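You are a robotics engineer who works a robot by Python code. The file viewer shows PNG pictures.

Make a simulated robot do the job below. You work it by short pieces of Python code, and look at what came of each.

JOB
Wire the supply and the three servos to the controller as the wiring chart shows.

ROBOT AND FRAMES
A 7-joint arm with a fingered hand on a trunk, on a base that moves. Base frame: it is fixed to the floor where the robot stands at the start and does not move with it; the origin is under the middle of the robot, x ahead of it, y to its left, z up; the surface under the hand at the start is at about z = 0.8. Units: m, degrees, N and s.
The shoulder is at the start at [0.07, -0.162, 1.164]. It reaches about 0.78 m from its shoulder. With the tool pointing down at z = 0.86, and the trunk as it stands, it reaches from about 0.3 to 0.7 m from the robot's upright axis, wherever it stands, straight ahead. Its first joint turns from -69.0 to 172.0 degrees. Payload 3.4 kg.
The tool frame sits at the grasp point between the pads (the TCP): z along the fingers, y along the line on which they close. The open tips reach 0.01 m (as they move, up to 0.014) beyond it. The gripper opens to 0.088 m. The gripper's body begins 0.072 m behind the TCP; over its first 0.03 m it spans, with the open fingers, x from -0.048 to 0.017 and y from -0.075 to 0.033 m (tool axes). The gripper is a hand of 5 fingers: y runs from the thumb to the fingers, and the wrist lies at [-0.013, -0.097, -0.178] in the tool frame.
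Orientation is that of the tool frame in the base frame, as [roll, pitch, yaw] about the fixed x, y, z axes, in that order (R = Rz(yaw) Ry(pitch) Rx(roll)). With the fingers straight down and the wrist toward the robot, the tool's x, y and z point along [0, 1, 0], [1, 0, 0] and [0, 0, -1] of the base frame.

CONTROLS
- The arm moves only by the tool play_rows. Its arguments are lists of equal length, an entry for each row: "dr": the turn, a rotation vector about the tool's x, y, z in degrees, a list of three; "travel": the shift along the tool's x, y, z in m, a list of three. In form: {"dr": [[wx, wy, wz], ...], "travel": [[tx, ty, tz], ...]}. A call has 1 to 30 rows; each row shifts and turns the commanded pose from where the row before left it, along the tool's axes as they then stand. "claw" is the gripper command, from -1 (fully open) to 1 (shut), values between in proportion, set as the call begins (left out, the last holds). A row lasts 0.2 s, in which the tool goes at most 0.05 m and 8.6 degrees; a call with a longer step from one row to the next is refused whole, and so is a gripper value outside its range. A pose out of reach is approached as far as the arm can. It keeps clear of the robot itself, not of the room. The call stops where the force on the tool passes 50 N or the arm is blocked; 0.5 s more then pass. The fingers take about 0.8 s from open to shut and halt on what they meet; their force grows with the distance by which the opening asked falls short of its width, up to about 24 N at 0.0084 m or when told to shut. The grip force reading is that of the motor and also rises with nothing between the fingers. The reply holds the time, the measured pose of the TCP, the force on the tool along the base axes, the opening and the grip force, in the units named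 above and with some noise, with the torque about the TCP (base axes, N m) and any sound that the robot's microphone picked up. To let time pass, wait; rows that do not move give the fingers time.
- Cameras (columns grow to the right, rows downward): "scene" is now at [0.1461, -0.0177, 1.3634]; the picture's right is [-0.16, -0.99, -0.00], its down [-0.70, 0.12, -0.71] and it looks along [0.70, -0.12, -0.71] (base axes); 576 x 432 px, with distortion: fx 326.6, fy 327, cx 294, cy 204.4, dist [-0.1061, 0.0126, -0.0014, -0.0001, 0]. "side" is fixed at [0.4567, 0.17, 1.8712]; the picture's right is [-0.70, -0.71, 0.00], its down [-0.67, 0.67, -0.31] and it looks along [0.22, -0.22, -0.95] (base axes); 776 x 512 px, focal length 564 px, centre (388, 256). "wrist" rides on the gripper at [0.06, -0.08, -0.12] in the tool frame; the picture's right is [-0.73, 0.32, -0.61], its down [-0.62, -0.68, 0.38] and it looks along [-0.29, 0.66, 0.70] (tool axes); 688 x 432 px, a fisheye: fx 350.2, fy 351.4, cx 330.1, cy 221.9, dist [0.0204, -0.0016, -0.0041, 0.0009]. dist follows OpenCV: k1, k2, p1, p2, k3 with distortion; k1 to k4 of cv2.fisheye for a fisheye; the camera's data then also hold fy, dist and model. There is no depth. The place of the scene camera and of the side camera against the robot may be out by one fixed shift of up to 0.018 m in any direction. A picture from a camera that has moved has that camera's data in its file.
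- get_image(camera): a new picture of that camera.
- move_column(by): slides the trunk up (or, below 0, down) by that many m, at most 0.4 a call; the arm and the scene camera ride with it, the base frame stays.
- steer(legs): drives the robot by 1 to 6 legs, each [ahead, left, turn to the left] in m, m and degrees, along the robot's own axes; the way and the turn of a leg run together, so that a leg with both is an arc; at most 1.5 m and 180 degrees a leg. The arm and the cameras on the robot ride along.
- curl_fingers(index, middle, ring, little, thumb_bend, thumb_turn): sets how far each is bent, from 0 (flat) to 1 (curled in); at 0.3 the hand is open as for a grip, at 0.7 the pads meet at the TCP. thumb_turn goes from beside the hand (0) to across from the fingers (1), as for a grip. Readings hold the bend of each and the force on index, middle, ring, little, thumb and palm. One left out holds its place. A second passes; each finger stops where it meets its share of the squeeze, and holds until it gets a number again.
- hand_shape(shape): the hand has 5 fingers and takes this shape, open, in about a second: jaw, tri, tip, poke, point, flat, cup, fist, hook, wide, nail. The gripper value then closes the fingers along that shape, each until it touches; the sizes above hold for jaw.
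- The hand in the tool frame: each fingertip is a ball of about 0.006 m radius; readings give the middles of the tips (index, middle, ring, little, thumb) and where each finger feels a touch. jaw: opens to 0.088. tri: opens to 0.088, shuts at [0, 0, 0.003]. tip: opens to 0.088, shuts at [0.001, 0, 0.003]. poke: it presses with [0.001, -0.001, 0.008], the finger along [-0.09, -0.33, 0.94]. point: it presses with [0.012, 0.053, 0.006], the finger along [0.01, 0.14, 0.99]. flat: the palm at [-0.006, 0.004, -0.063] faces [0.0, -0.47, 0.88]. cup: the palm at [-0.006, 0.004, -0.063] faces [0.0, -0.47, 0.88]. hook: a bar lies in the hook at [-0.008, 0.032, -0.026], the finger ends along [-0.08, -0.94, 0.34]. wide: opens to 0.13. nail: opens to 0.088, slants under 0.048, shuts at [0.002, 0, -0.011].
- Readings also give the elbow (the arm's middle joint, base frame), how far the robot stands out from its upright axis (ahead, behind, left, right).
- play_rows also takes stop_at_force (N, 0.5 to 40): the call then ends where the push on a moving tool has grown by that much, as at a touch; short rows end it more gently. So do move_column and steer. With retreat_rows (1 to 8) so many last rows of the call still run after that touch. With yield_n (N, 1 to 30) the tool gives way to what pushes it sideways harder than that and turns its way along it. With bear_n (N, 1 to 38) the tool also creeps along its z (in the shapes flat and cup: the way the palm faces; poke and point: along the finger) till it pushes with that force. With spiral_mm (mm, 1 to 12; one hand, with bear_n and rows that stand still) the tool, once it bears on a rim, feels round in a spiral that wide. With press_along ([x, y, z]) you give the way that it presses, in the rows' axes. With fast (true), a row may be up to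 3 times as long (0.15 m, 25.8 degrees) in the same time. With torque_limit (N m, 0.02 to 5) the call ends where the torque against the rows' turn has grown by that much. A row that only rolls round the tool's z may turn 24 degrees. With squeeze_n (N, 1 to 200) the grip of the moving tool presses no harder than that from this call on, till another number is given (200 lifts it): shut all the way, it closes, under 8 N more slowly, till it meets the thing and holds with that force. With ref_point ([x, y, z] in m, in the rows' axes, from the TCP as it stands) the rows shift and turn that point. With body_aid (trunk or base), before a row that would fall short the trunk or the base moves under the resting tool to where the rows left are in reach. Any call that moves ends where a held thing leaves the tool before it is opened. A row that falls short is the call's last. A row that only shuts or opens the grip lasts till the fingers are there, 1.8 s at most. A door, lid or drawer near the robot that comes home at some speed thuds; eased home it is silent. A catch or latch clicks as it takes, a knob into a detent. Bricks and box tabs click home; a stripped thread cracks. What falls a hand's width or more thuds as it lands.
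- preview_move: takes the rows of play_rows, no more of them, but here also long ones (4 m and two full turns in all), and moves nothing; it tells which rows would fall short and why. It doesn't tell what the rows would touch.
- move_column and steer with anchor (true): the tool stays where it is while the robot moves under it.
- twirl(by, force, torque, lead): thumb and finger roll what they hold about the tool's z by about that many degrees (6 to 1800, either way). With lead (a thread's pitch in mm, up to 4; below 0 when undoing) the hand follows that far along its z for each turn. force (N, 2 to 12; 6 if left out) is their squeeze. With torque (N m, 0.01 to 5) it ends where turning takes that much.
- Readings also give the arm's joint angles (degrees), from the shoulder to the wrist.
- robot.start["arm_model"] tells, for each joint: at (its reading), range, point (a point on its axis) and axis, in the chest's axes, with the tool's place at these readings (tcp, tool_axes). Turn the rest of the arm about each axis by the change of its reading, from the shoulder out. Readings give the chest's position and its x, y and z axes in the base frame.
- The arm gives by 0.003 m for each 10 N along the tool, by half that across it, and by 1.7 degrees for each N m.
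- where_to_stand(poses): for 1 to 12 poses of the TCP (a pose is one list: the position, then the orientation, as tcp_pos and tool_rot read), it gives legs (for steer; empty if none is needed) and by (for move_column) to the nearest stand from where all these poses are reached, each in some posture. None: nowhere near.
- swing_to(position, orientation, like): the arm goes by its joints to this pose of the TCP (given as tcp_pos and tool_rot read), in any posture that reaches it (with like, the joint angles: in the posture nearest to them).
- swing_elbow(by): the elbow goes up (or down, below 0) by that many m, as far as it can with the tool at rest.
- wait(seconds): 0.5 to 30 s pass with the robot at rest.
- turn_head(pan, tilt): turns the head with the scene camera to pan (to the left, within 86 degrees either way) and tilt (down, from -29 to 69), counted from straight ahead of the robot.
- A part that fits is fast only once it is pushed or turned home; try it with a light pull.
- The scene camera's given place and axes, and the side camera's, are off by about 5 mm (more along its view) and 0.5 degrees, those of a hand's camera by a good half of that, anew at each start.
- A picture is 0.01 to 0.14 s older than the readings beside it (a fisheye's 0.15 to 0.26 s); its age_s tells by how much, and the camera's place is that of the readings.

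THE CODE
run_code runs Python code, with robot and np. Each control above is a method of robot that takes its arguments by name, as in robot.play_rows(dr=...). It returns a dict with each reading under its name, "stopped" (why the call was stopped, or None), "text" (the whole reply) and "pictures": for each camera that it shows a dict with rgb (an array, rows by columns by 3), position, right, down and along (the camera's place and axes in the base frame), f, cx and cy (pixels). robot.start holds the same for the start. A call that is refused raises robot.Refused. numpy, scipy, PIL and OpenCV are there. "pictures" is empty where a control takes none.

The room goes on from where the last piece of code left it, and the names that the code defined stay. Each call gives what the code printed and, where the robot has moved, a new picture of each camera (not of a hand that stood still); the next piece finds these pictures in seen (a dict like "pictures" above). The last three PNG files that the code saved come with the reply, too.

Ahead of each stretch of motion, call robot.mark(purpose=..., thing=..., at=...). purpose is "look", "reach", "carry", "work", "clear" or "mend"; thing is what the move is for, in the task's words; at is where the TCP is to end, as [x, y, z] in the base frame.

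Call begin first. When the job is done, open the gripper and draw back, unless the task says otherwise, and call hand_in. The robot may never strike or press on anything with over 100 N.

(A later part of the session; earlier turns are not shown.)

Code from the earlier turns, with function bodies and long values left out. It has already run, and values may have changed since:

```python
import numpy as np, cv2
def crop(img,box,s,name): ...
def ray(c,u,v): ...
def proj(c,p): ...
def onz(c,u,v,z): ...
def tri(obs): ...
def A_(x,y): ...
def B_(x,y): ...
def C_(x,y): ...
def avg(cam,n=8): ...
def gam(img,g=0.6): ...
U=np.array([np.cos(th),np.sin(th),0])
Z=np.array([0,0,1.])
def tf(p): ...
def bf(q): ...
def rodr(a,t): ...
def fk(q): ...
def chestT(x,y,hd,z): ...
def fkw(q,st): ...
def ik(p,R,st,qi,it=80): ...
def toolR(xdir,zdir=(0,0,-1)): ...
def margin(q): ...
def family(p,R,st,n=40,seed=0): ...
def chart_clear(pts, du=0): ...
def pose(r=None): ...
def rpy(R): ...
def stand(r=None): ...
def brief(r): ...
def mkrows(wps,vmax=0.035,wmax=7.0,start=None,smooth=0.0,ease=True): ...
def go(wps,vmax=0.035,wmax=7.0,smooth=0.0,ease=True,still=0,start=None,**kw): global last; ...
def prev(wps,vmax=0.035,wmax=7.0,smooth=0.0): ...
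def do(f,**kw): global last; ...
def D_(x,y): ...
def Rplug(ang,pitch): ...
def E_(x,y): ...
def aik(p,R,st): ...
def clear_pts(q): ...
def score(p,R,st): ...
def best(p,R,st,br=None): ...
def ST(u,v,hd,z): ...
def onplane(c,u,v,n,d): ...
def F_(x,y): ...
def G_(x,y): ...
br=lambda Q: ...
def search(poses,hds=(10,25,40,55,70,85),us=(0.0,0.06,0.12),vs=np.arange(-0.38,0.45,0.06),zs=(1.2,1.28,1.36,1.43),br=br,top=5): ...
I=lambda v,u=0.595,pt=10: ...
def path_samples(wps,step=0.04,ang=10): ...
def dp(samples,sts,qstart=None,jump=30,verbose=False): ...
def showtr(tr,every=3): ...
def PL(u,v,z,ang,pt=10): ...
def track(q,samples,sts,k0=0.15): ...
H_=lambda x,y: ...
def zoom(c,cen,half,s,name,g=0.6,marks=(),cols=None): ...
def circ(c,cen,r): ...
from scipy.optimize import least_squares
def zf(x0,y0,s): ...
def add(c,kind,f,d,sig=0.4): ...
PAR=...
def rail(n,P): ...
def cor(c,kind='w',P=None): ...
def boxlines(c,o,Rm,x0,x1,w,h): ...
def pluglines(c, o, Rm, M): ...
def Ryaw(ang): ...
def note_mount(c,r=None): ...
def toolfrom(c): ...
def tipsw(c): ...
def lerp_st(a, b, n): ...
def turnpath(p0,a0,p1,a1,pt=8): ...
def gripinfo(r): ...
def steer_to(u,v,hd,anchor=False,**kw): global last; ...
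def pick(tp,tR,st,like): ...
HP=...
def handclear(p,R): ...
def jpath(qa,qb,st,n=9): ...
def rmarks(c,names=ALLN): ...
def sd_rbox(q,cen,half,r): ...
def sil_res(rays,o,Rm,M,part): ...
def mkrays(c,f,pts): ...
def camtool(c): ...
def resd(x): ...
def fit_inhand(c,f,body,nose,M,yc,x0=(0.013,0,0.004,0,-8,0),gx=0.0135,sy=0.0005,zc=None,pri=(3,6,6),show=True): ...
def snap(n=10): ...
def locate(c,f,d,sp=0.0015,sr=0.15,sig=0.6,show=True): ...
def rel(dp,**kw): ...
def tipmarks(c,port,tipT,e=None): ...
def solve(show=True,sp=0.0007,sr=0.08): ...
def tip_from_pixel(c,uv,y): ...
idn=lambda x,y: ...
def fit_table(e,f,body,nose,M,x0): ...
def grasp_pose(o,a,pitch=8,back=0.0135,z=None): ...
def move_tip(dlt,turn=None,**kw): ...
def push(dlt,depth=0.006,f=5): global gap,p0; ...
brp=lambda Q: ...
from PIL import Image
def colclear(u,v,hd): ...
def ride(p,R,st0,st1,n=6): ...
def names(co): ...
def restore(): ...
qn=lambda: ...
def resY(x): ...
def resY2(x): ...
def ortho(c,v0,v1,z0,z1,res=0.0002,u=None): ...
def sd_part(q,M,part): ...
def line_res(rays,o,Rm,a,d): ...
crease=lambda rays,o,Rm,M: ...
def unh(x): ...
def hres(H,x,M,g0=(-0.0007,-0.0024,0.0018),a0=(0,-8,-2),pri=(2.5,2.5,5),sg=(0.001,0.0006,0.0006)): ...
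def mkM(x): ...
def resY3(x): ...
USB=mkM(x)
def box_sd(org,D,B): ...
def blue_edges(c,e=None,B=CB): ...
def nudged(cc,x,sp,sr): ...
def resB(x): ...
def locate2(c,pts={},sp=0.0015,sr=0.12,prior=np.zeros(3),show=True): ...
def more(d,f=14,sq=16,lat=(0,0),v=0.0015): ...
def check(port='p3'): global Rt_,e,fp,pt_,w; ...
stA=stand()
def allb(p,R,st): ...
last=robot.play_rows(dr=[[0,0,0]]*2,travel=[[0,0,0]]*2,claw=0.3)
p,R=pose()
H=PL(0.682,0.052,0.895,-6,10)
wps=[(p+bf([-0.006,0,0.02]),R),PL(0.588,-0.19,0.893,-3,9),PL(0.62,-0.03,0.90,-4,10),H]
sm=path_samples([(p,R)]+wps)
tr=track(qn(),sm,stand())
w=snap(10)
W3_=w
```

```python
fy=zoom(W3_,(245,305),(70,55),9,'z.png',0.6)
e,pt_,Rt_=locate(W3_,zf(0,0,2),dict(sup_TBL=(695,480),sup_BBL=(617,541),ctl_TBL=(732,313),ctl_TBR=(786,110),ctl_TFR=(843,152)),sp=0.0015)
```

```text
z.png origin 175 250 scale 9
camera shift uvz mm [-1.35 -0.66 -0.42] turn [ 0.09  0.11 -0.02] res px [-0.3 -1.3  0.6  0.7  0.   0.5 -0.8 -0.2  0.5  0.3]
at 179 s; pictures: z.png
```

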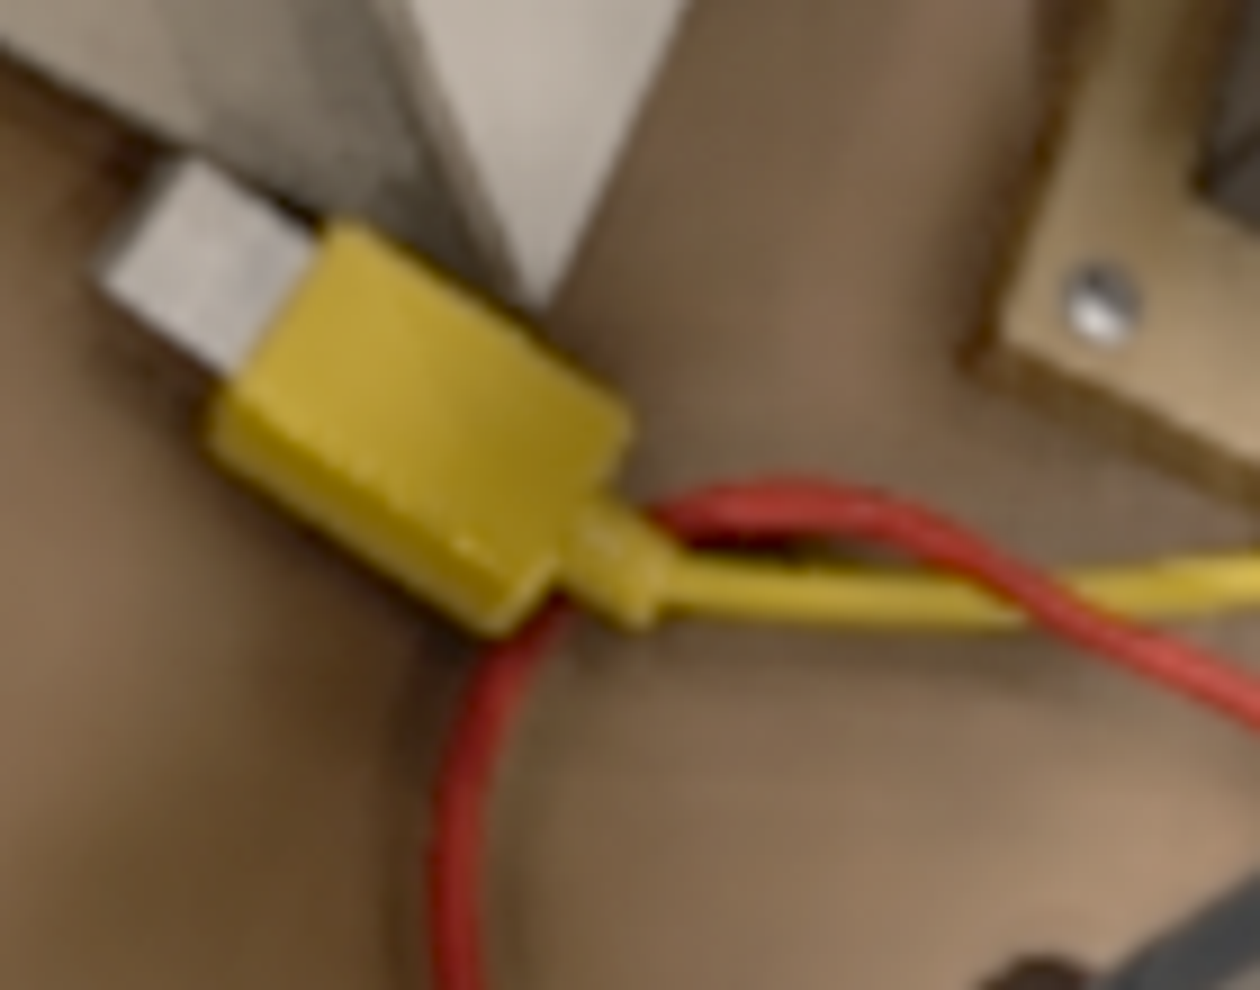

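```python
oy,ay=fit_table(e,fy,[(380,232),(500,318),(600,385),(345,218),(635,425),(610,480),(530,605),(490,635),(250,480),(350,550),(440,612),(210,435)],[(220,172),(300,230),(150,190),(105,250),(150,335)],USB,(0.721,0.04,-8))
Ry_=Ryaw(ay)
for n,q in (('rear right',[-USB['L'],-USB['w']/2,0]),('rear left',[-USB['L'],USB['w']/2,0]),('front right',[0,-USB['w']/2,0])): print(n,tf(oy+Ry_@np.array(q)))
print('card corner',tf(onz(e,*fy(540,318),0.802)), tf(onz(e,*fy(690,0),0.802)),'foot edge',tf(onz(e,*fy(10,45),0.804)),tf(onz(e,*fy(170,135),0.804)))
for xy,z in (((680,520),0.804),((800,505),0.806),((1020,600),0.811),((1250,705),0.807),((520,640),0.803),((455,850),0.803),((1005,335),0.8146)): print(xy,tf(onz(e,*fy(*xy),z)))
_=zoom(W3_,(245,305),(70,55),9,'z.png',0.6,marks=pluglines(e,oy,Ry_,USB))
```

```text
front centre, angle [723.18  38.48  -8.84] rms 1.81
rear right [0.6958 0.0343 0.8086]
rear left [0.6984 0.0507 0.8086]
front right [0.7219 0.0303 0.8086]
card corner [0.7048 0.0253 0.802 ] [ 0.7043 -0.0056  0.802 ] foot edge [0.7493 0.027  0.804 ] [0.7357 0.0271 0.804 ]
(680, 520) [0.6894 0.0358 0.804 ]
(800, 505) [0.6818 0.0313 0.806 ]
(1020, 600) [0.6647 0.0327 0.811 ]
(1250, 705) [0.6432 0.0309 0.807 ]
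(520, 640) [0.6969 0.0495 0.803 ]
(455, 850) [0.6956 0.0658 0.803 ]
(1005, 335) [0.6735 0.0151 0.8146]
z.png origin 175 250 scale 9
at 179 s; pictures: z.png
```

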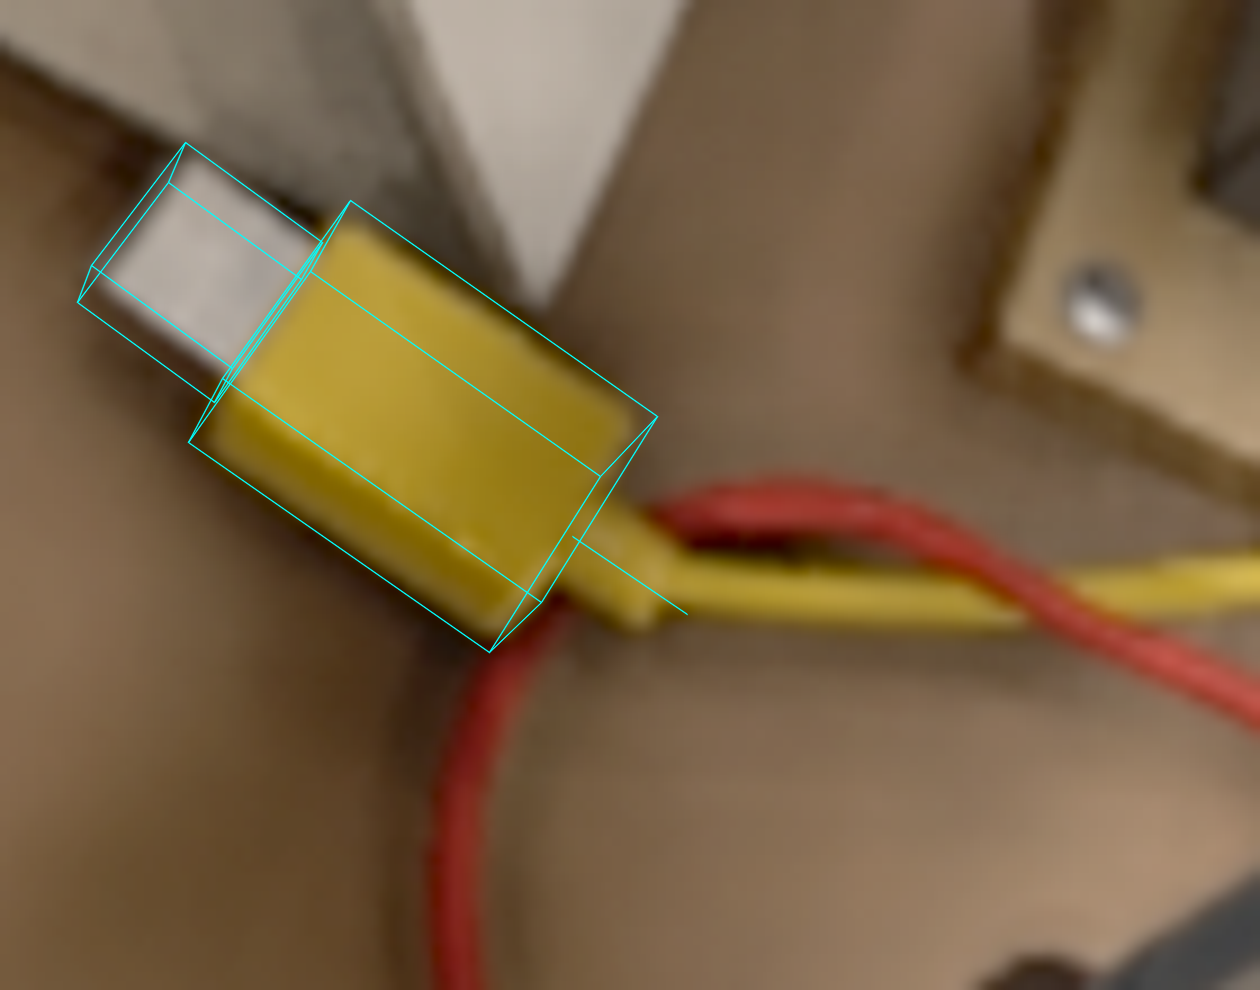

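```python
Rg=Rplug(ay,10); m=oy-0.0216*Ry_[:,0]; m[2]=0.8112
g=m-Rg@np.array([0.0007,-0.0005,0.003]); print(tf(m),tf(g))
off=pose()[0]-pt_; print('reading minus true',tf(off)*1e3)
g1=g+off*0.7
go([(g1-Rg[:,2]*0.035-U*0.002,Rg),(g1-Rg[:,2]*0.012-U*0.001,Rg)],vmax=0.02,claw=0.3,still=3); gripinfo(last)
w=snap(10); W4_=w
fy=zoom(w,(310,295),(70,60),8,'z.png',0.55,marks=pluglines(cor(w),oy,Ry_,USB)+[proj(cor(w),t) for t in tipsw(w)])
print([tf(t) for t in tipsw(w)])
```

```text
[0.7018 0.0418 0.8112] [0.7006 0.0415 0.814 ]
reading minus true [-0.2159  1.7616  2.2077]
t 180.9 stop None tcp(uvz) [0.6986 0.0432 0.8228] x [ 0.9743 -0.1456  0.1719] z [ 0.1698 -0.0271 -0.9851]
  F(uvz) [ 1.   0.5 -0.3] T [-0.04  0.03  0.01] w 0.0307 ff 0.1 [0.1, 0.0, 0.0, 0.0, 0.0, 0.0] q [36.5, 57.1, -99.8, 43.8, -90.7, 64.6, -8.0] elb [0.5518 0.0479 1.2129] chest [ 0.1183 -0.0312  1.3687]
  > mean force: [0.04, -0.44, 0.03]
  > joints allow a turn about the tool's z of: [20.0, -90.0]
180.9 idx [ 0.2 21.4  3.7] mid [ -6.7  -2.5 -39.3] th [ -0.4 -21.9   2.7] yaw 73.9 [0.1, 0.0, 0.0, 0.0, 0.0, 0.0] [0.56, 0.93, 0.95, 0.96, 0.56, 1.0]
z.png origin 240 235 scale 8
[array([0.6978, 0.0211, 0.8193]), array([0.6872, 0.0469, 0.8604]), array([0.673 , 0.0514, 0.8654]), array([0.662 , 0.0554, 0.8687]), array([0.7035, 0.0641, 0.8202])]
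at 181 s; pictures: scene, wrist, side, z.png
```

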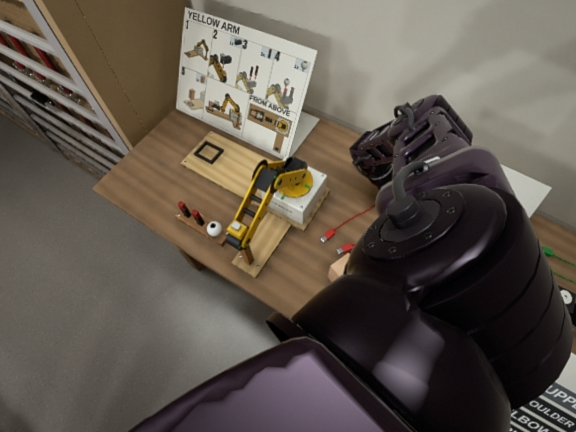

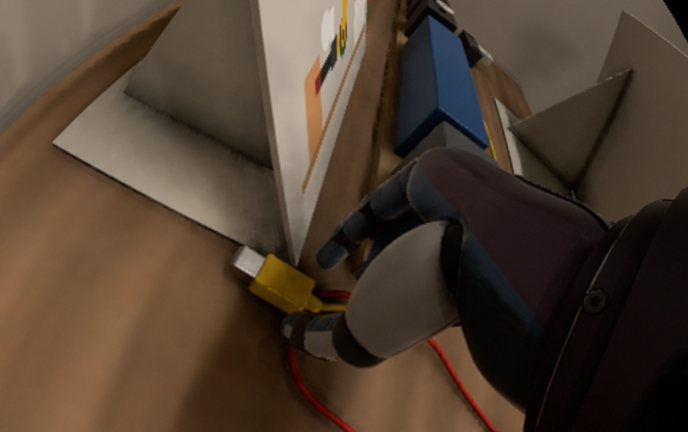

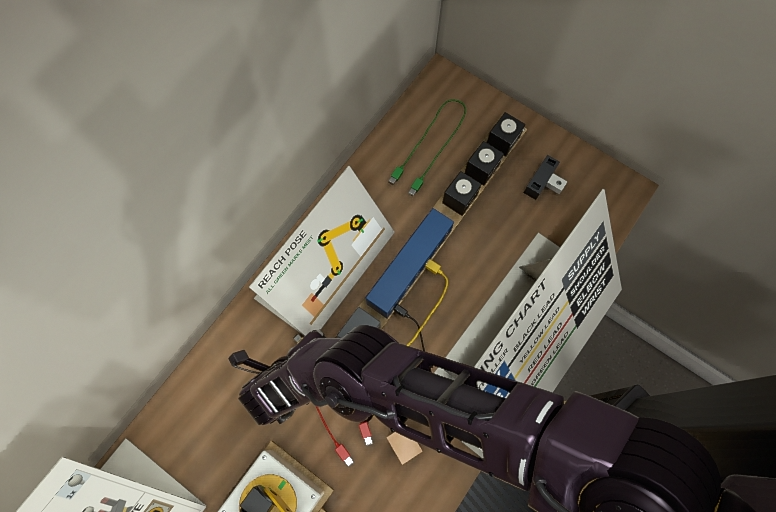

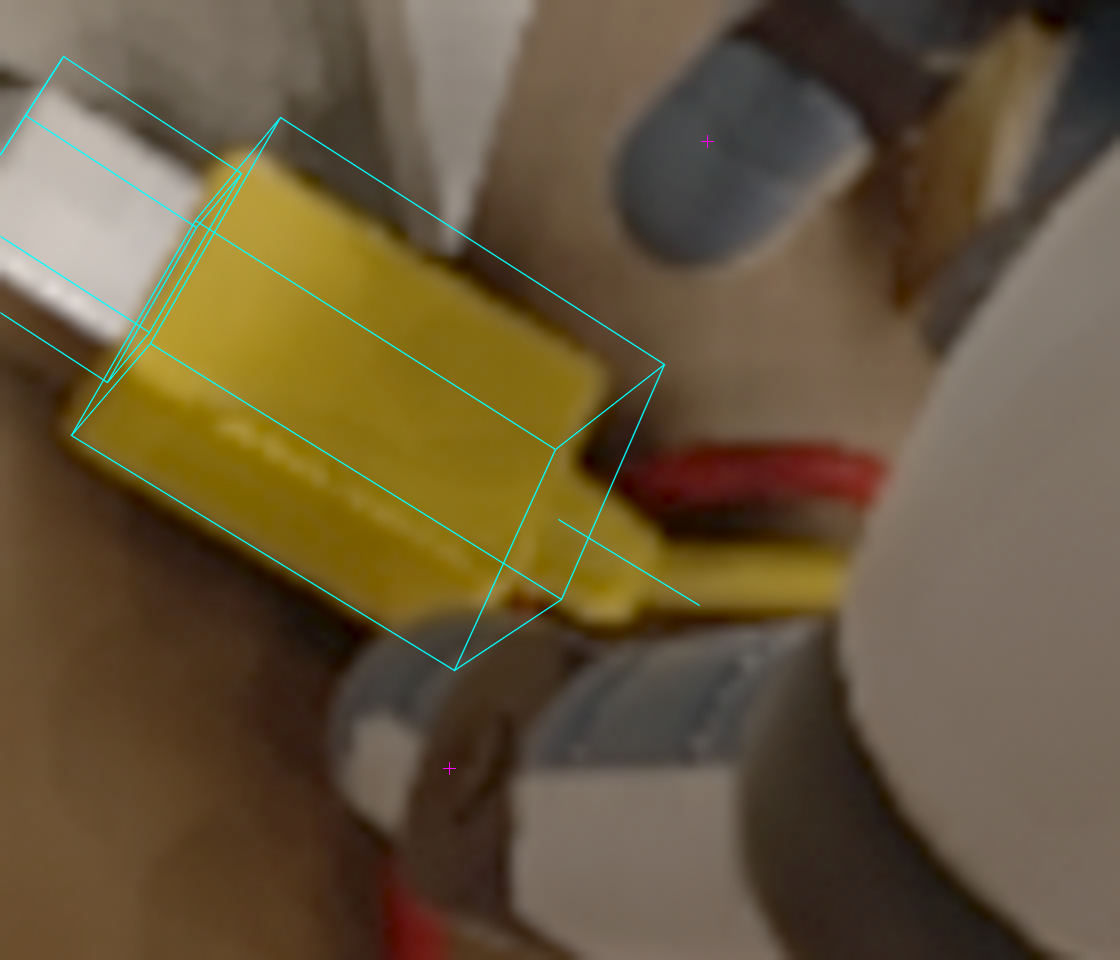

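```python
def loc_plug(c,f,body,nose,o,Rm,M=None,pts={},sp=0.0015,sr=0.1):
    M=M or USB; cc=cor(c); B=mkrays(cc,f,body); N=mkrays(cc,f,nose)
    def r_(x):
        e,Rn=nudged(cc,x,sp,sr); out=list(sil_res((e['position'],B[1]@Rn.T),o,Rm,M,'b')/0.0003)+list(sil_res((e['position'],N[1]@Rn.T),o,Rm,M,'n')/0.0003)
        for n,uv in pts.items(): out+=list((proj(e,rail(n,PAR))-np.array(uv))/0.8)
        return np.r_[out,x]
    s=least_squares(r_,np.zeros(6)+1e-3,loss='soft_l1',f_scale=1.5,jac='3-point'); e,_=nudged(cc,s.x,sp,sr); print('shift',tf(s.x[:3]*sp*1e3).round(2),'rms',np.sqrt(np.mean(s.fun**2)).round(2))
    ct=camtool(c); R=np.c_[e['right'],e['down'],e['along']]@np.c_[ct['right'],ct['down'],ct['along']].T
    return e,e['position']-R@ct['position'],R
e,pt_,Rt_=loc_plug(W4_,fy,[(300,178),(420,253),(560,338),(245,148),(605,380),(585,440),(100,470),(230,555),(350,622),(60,415)],[(80,105),(170,160),(40,345),(80,368)],oy,Ry_,pts=dict(ctl_TBR=(429,17),ctl_TBL=(436,107),ctl_BBL=(394,153)))
print('true tcp',tf(pt_),'to go',tf(g-pt_)*1e3)
p,R=pose(); go([(p+(g-pt_),None)],vmax=0.004,ease=False,stop_at_force=2.0,still=2); gripinfo(last)
w=snap(8); fy=zoom(w,(310,285),(70,60),8,'z.png',0.55)
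```

```text
shift [-1.77 -0.42  0.74] rms 1.38
true tcp [0.6984 0.0417 0.8238] to go [ 2.1443 -0.2551 -9.7577]
t 182.2 stop None tcp(uvz) [0.7003 0.0433 0.8157] x [ 0.9743 -0.1456  0.1719] z [ 0.1695 -0.0289 -0.9851]
  F(uvz) [-0.3  0.5  0.4] T [ 0.04  0.01 -0.02] w 0.0309 ff 0.1 [0.0, 0.0, 0.0, 0.0, 0.0, 0.0] q [35.2, 54.5, -99.2, 38.6, -89.4, 64.1, -10.7] elb [0.542  0.0544 1.1991] chest [ 0.1182 -0.0311  1.3687]
  > mean force: [0.22, 0.16, -0.02]
  > joints allow a turn about the tool's z of: [10.0, -90.0]
182.2 idx [ 0.2 21.4  3.7] mid [ -6.7  -2.5 -39.3] th [ -0.4 -21.9   2.7] yaw 73.9 [0.0, 0.0, 0.0, 0.0, 0.0, 0.0] [0.56, 0.93, 0.95, 0.96, 0.55, 1.0]
z.png origin 240 225 scale 8
at 182 s; pictures: scene, wrist, side, z.png
```

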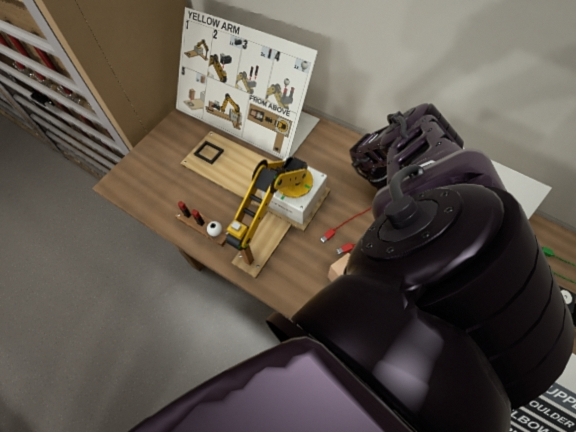

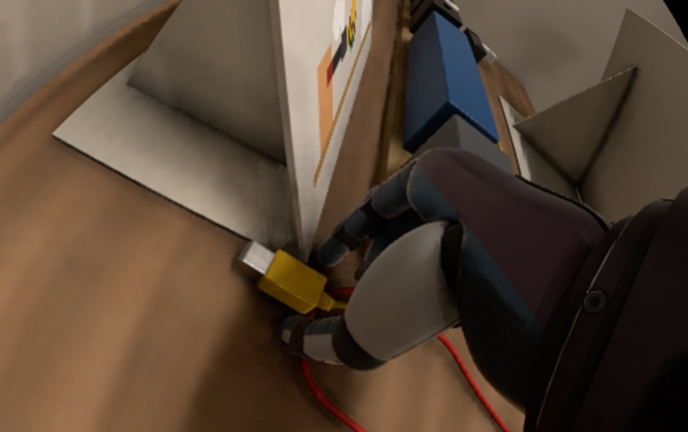

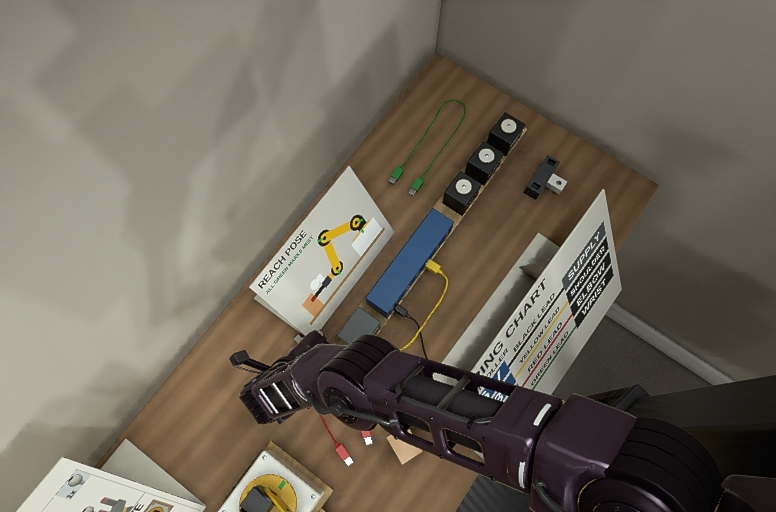

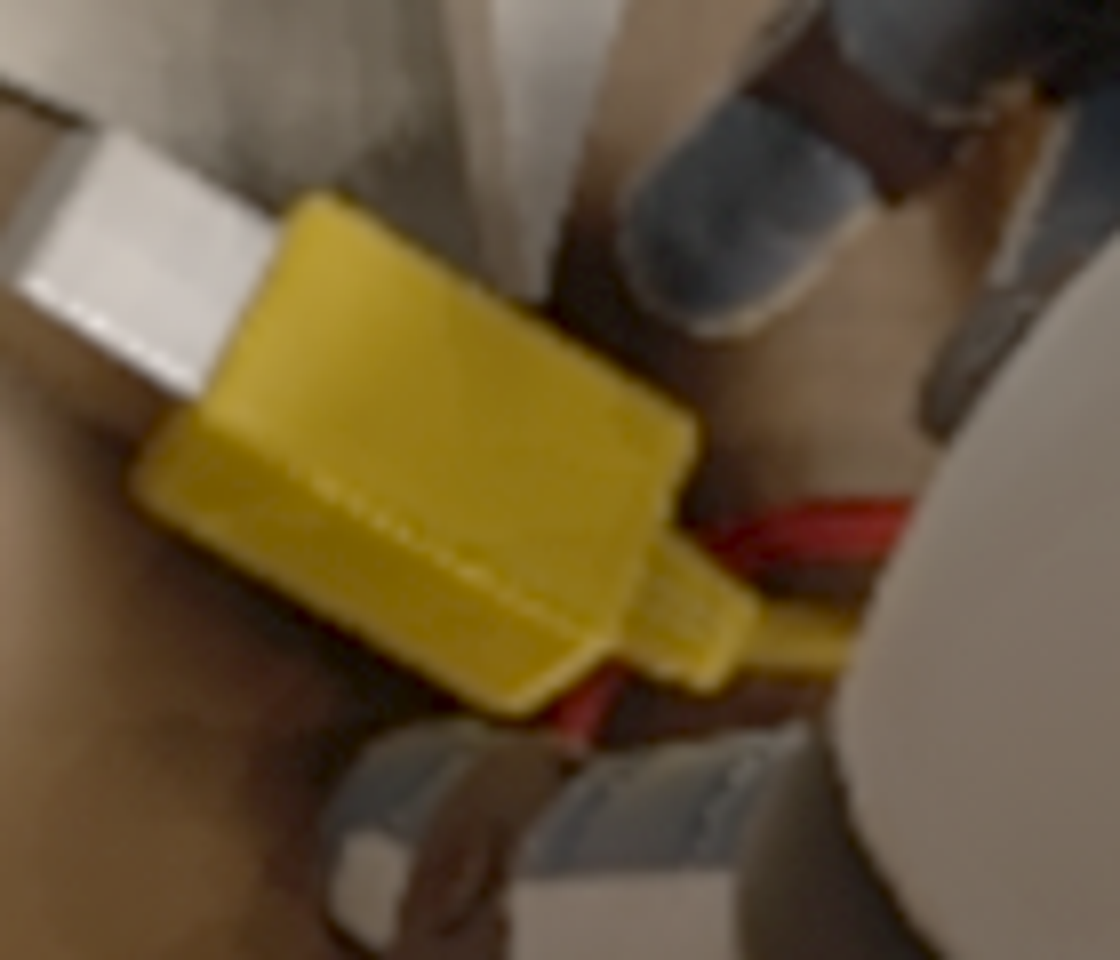

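```python
e,pt_,Rt_=loc_plug(w,fy,[(370,215),(500,292),(650,385),(315,192),(700,430),(675,500),(170,520),(300,597),(460,700),(130,480),(560,688)],[(150,143),(250,208),(60,160),(20,220)],oy,Ry_,pts=dict(ctl_TBR=(434,12),ctl_TBL=(446,104),ctl_BBL=(402,147)))
tp=[pt_+Rt_@np.array(t) for t in last['fingertips']]
for k in (0,4): print(tf(tp[k]),'in plug frame mm',((tp[k]-oy)@Ry_*1e3).round(1))
card=lambda q:(0.7048+0.524*(q[2]-0.802)-q[0])*0.886-0.0062
print('index to card',card(tf(tp[0])))
```

```text
shift [-0.06 -1.53  0.6 ] rms 1.19
[0.6982 0.02   0.8125] in plug frame mm [-21.8 -22.1   3.9]
[0.7039 0.0629 0.8132] in plug frame mm [-22.8  21.2   4.7]
index to card 0.0045264114562579
at 182 s; pictures: none, as the robot has not moved
```

```python
p,R=pose(); d=R.T@(Ry_[:,0]*0.0014-Z*0.003)
last=robot.play_rows(dr=[[0,0,0]]*6,travel=[[float(x) for x in d]]+[[0,0,0]]*5,claw=1,squeeze_n=8); brief(last); gripinfo(last)
w=snap(8); fy=zoom(w,(310,285),(70,60),8,'z.png',0.55)
```

```text
t 183.9 stop None tcp(uvz) [0.7016 0.0423 0.8118] x [ 0.9743 -0.1456  0.1719] z [ 0.1698 -0.0271 -0.9851]
  F(uvz) [-1.5 -0.  -0.1] T [-0.01  0.    0.  ] w 0.0128 ff 8.3 [7.5, 0.0, 0.0, 0.0, 7.5, 0.0] q [34.6, 53.2, -98.8, 35.8, -88.6, 63.9, -12.4] elb [0.5398 0.0554 1.1927] chest [ 0.1182 -0.0311  1.3687]
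  > mean force: [0.09, -0.1, -0.02]
  > touch: [[0.0013, 0.0076, 0.0031], -, -, -, [0.0007, -0.0094, 0.0024]]
  > joints allow a turn about the tool's z of: [10.0, -90.0]
183.9 idx [ 1.  10.5  3.3] mid [ -6.2  -3.5 -43.3] th [ -0.7 -12.9   1.3] yaw 62.8 [7.5, 0.0, 0.0, 0.0, 7.5, 0.0] [0.66, 0.96, 0.97, 0.98, 0.64, 1.0]
z.png origin 240 225 scale 8
at 184 s; pictures: scene, wrist, side, z.png
```

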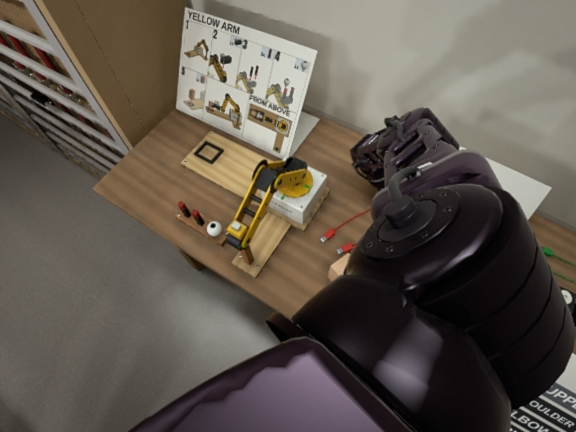

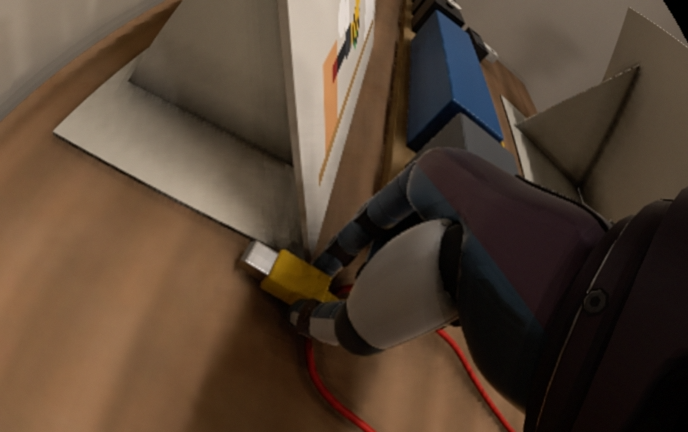

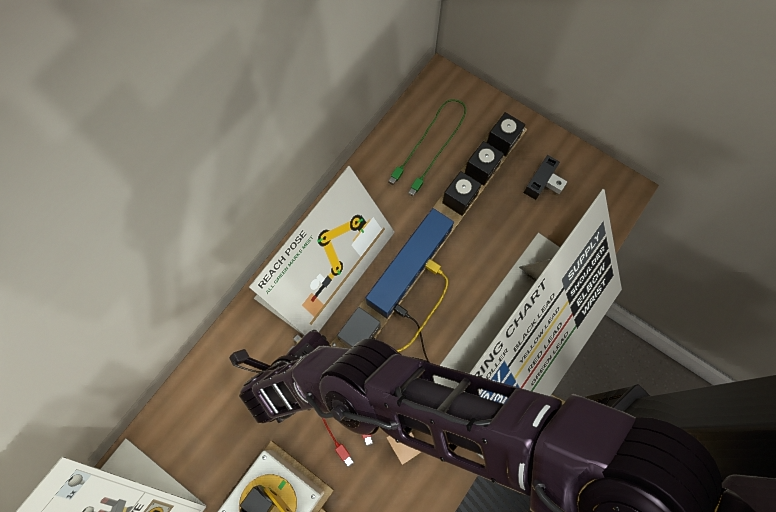

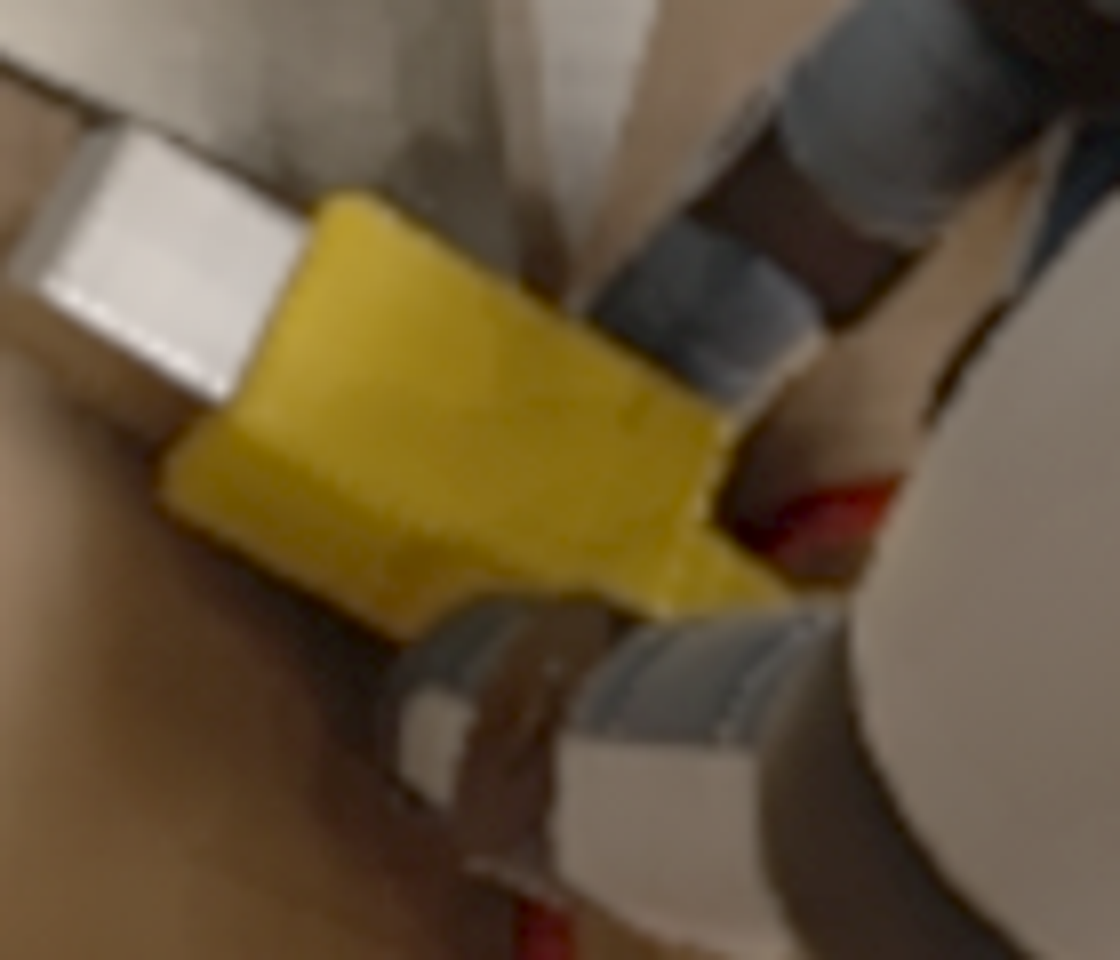

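```python
restore()
p,R=pose(); z0=p[2]
wps=[(p+bf([-0.002,0.004,0.010]),R),(bf([0.672,0.060,z0+0.013]),Rplug(3,10)),(bf([0.622,0.068,z0+0.009]),Rplug(25,10))]
sm=path_samples([(p,R)]+wps); tr=track(qn(),sm,stand()); showtr(tr,2)
robot.mark(purpose='mend',thing='yellow lead, second plug: draw it away from the card and out of the red loop',at=[float(x) for x in bf([0.622,0.068,z0])])
go(wps,vmax=0.012,wmax=4,smooth=0.008,still=3); gripinfo(last)
w=snap(8); Image.fromarray(gam(w['rgb'],0.6)).resize((1376,864),Image.BICUBIC).save('wrist_now.png')
```

```text
0 [ 34.  52. -99.  34. -88.  64. -14.] 0.106 17 [0.54 0.06 1.19]
    2 [  38.   58. -103.   51.  -96.   63.   -4.] 0.098 18 [0.56 0.05 1.22]
    4 [  41.   61. -108.   68. -110.   62.    5.] 0.1 19 [0.57 0.04 1.23]
    6 [  42.   62. -112.   80. -125.   63.   12.] 0.113 18 [0.57 0.04 1.24]
t 186.8 stop None tcp(uvz) [0.6216 0.0681 0.8214] x [0.8954 0.41   0.1736] z [ 0.1579  0.0723 -0.9848]
  F(uvz) [-0.1 -0.1 -0.4] T [ 0.01 -0.    0.01] w 0.0128 ff 8.0 [7.7, 0.0, 0.1, 0.1, 7.7, 0.0] q [40.9, 62.3, -109.9, 80.9, -125.8, 64.2, 11.5] elb [0.565  0.0348 1.2356] chest [ 0.118  -0.0312  1.3687]
  > mean force: [-0.13, -0.21, -0.2]
  > touch: [[0.0013, 0.006, 0.0031], -, -, -, [0.0006, -0.0087, 0.0017]]
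  > joints allow a turn about the tool's z of: [290.0, -50.0]
186.8 idx [ 1.  10.5  3.3] mid [ -6.7  -1.9 -49. ] th [  1.5 -13.2   2. ] yaw 58.2 [7.7, 0.0, 0.1, 0.1, 7.7, 0.0] [0.65, 1.0, 1.0, 1.0, 0.64, 1.0]
at 187 s; pictures: scene, wrist, side, wrist_now.png
```

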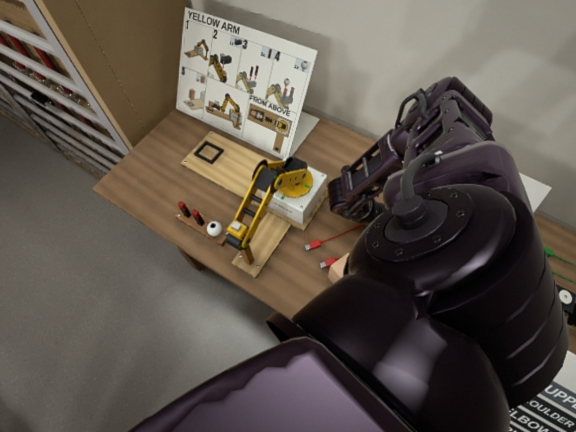

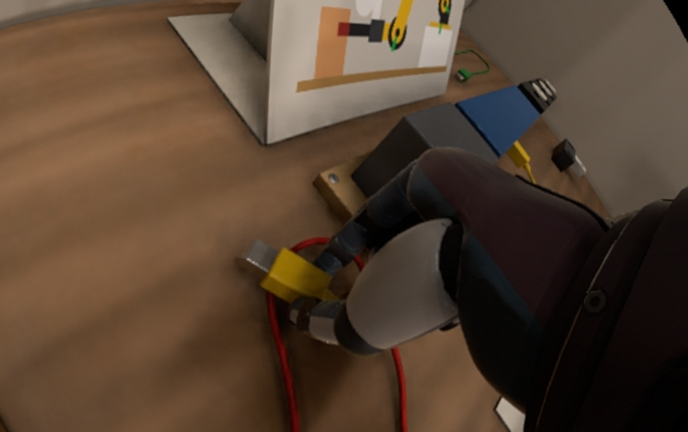

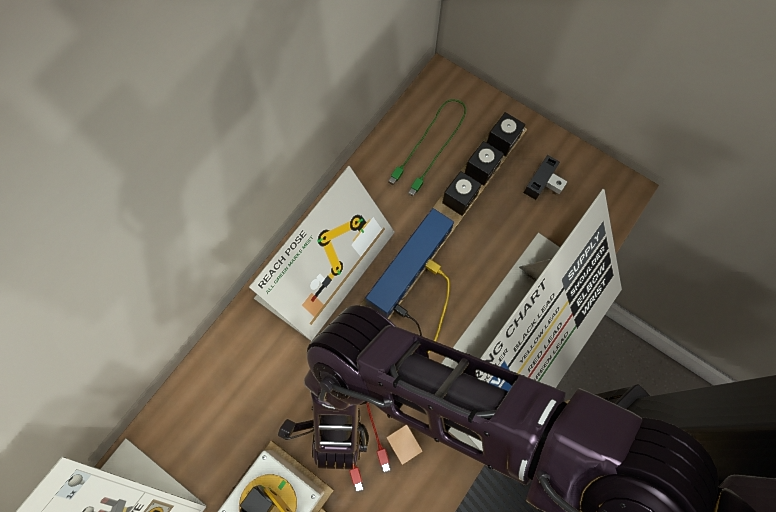

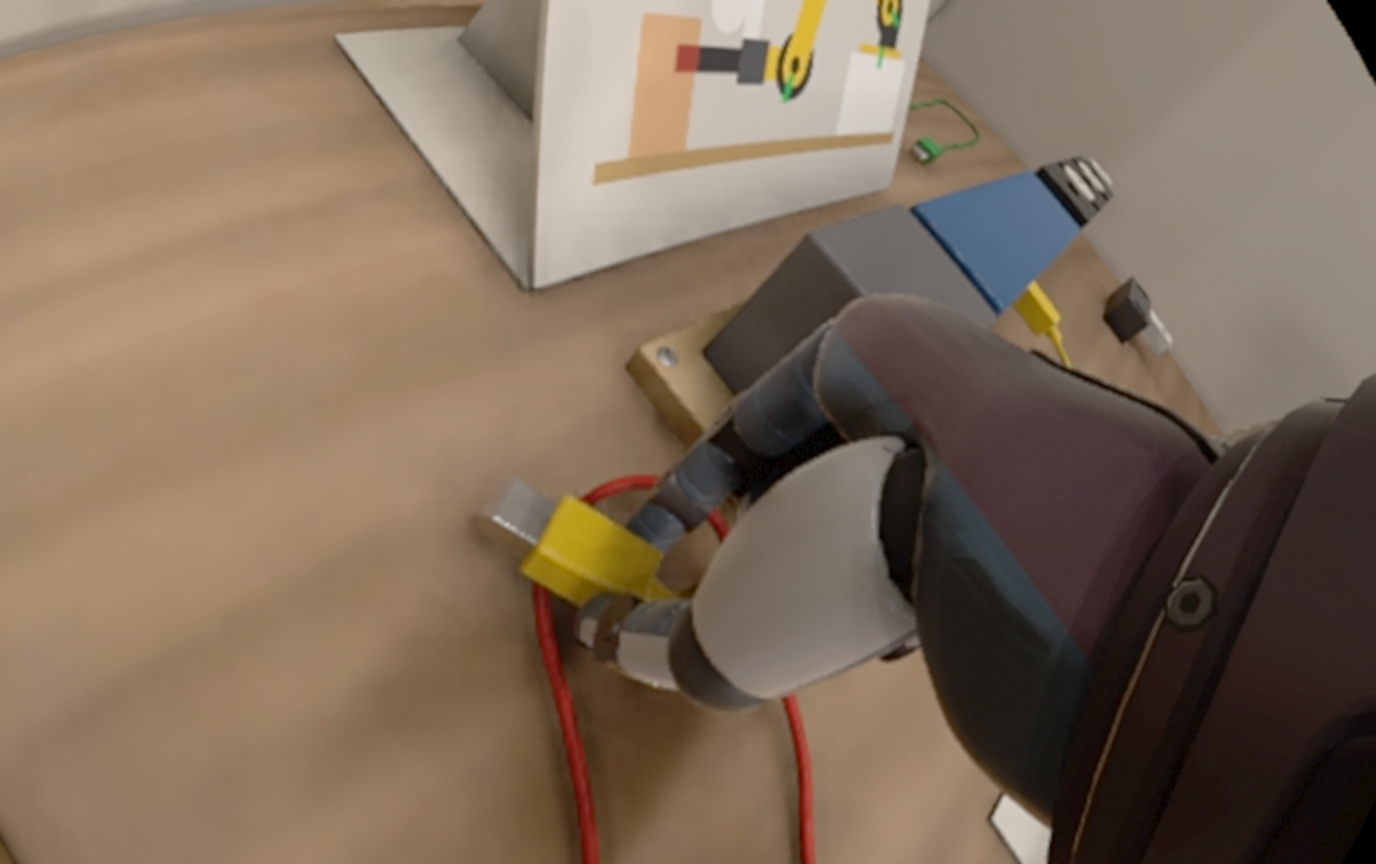

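```python
W5_=w; e=cor(w); f2x=zf(0,0,2)
for xy in ((590,865),(570,730),(545,630),(540,592),(590,497),(620,484),(655,482),(715,518),(722,537),(792,700),(803,760),(808,860)): print(xy,tf(onz(e,*f2x(*xy),0.803)),tf(onz(e,*f2x(*xy),0.812)))
s=avg('side',12); cs=cor(s,'s'); fs=zoom(s,(375,450),(55,50),10,'zs.png',0.7)
sc=avg('scene',10); fsc=zoom(sc,(335,245),(50,40),10,'zc.png',0.7)
```

```text
(590, 865) [0.58   0.1106 0.803 ] [0.5827 0.1133 0.812 ]
(570, 730) [0.6046 0.0945 0.803 ] [0.6058 0.0982 0.812 ]
(545, 630) [0.6251 0.0846 0.803 ] [0.625  0.0889 0.812 ]
(540, 592) [0.6327 0.0799 0.803 ] [0.6321 0.0845 0.812 ]
(590, 497) [0.645  0.0529 0.803 ] [0.6436 0.0593 0.812 ]
(620, 484) [0.6438 0.0429 0.803 ] [0.6425 0.0499 0.812 ]
(655, 482) [0.6392 0.0331 0.803 ] [0.6382 0.0407 0.812 ]
(715, 518) [0.6219 0.0239 0.803 ] [0.6219 0.0321 0.812 ]
(722, 537) [0.6166 0.0262 0.803 ] [0.617  0.0342 0.812 ]
(792, 700) [0.5717 0.0417 0.803 ] [0.575  0.0487 0.812 ]
(803, 760) [0.5586 0.051  0.803 ] [0.5627 0.0574 0.812 ]
(808, 860) [0.54  0.069 0.803] [0.5452 0.0743 0.812 ]
zs.png origin 320 400 scale 10
zc.png origin 285 205 scale 10
at 187 s; pictures: zs.png, zc.png
```

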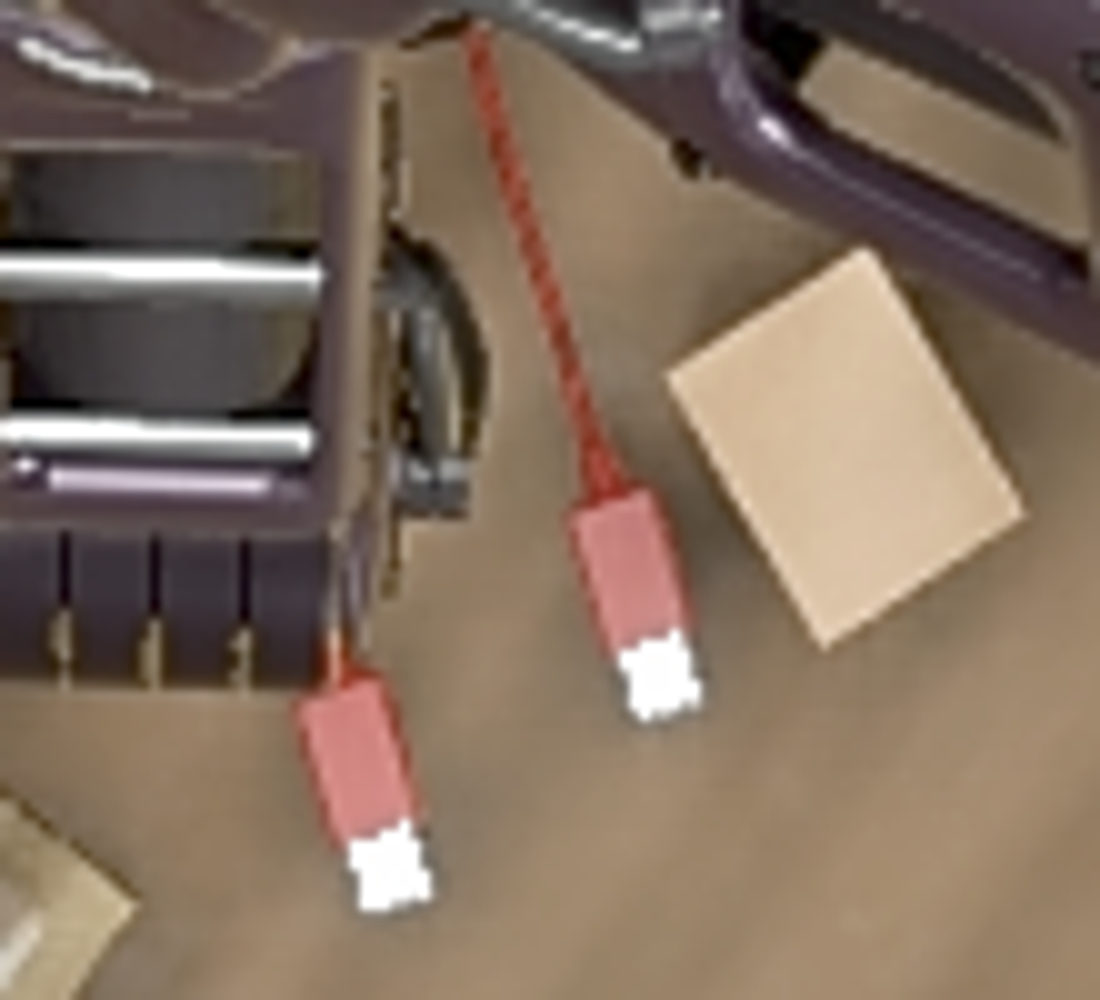

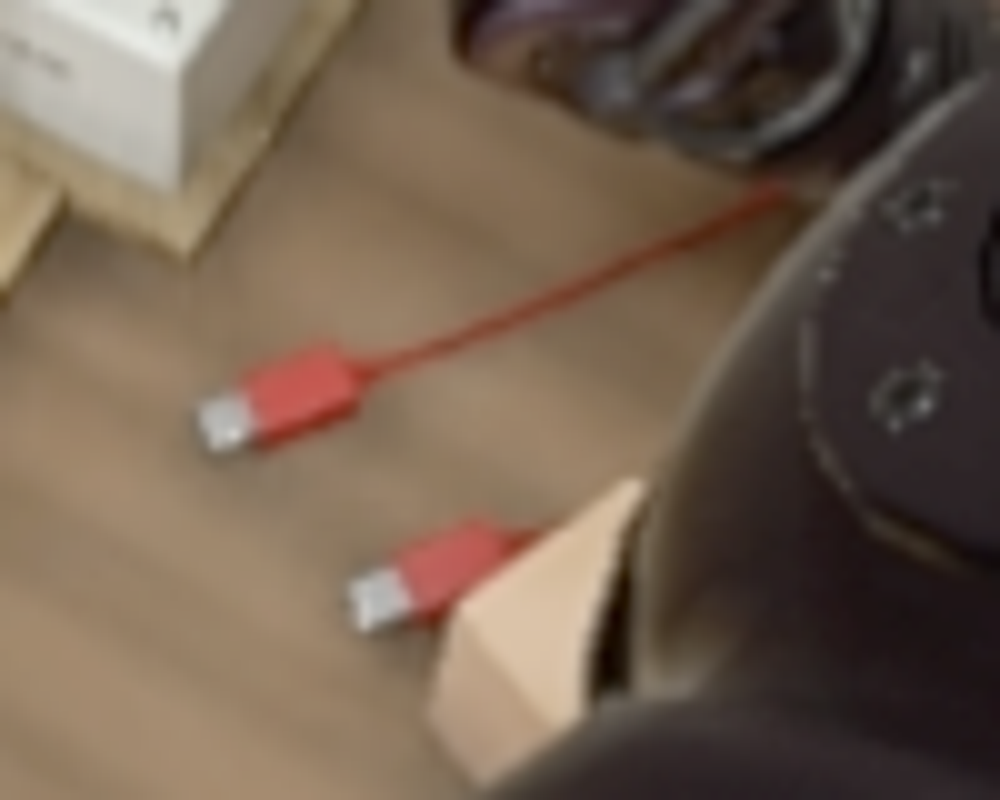

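```python
go([(bf([0.606,0.064,z0+0.0065]),Rplug(8,10))],vmax=0.006,wmax=3.5,still=3); gripinfo(last)
w=snap(8); e=cor(w); fy=zoom(w,(310,290),(100,80),6,'z.png',0.6)
```

```text
t 188.7 stop None tcp(uvz) [0.6065 0.0654 0.8169] x [0.9738 0.1403 0.1788] z [ 0.1772  0.0238 -0.9839]
  F(uvz) [-0.7 -0.3  0.5] T [ 0.    0.02 -0.02] w 0.0128 ff 8.3 [7.8, 0.1, 0.0, 0.1, 7.7, 0.0] q [39.5, 60.4, -105.8, 76.7, -113.9, 66.2, 16.3] elb [0.5625 0.039  1.2265] chest [ 0.118  -0.0311  1.3687]
  > mean force: [-0.2, -0.12, -0.25]
  > touch: [[0.0016, 0.007, 0.0024], -, -, -, [0.0008, -0.0094, 0.0022]]
  > joints allow a turn about the tool's z of: [270.0, -70.0]
188.7 idx [ 1.  10.5  3.3] mid [ -6.7  -1.9 -49. ] th [  1.5 -13.2   2. ] yaw 58.2 [7.8, 0.1, 0.0, 0.1, 7.7, 0.0] [0.65, 1.0, 1.0, 1.0, 0.64, 1.0]
z.png origin 210 210 scale 6
at 189 s; pictures: scene, wrist, side, z.png
```

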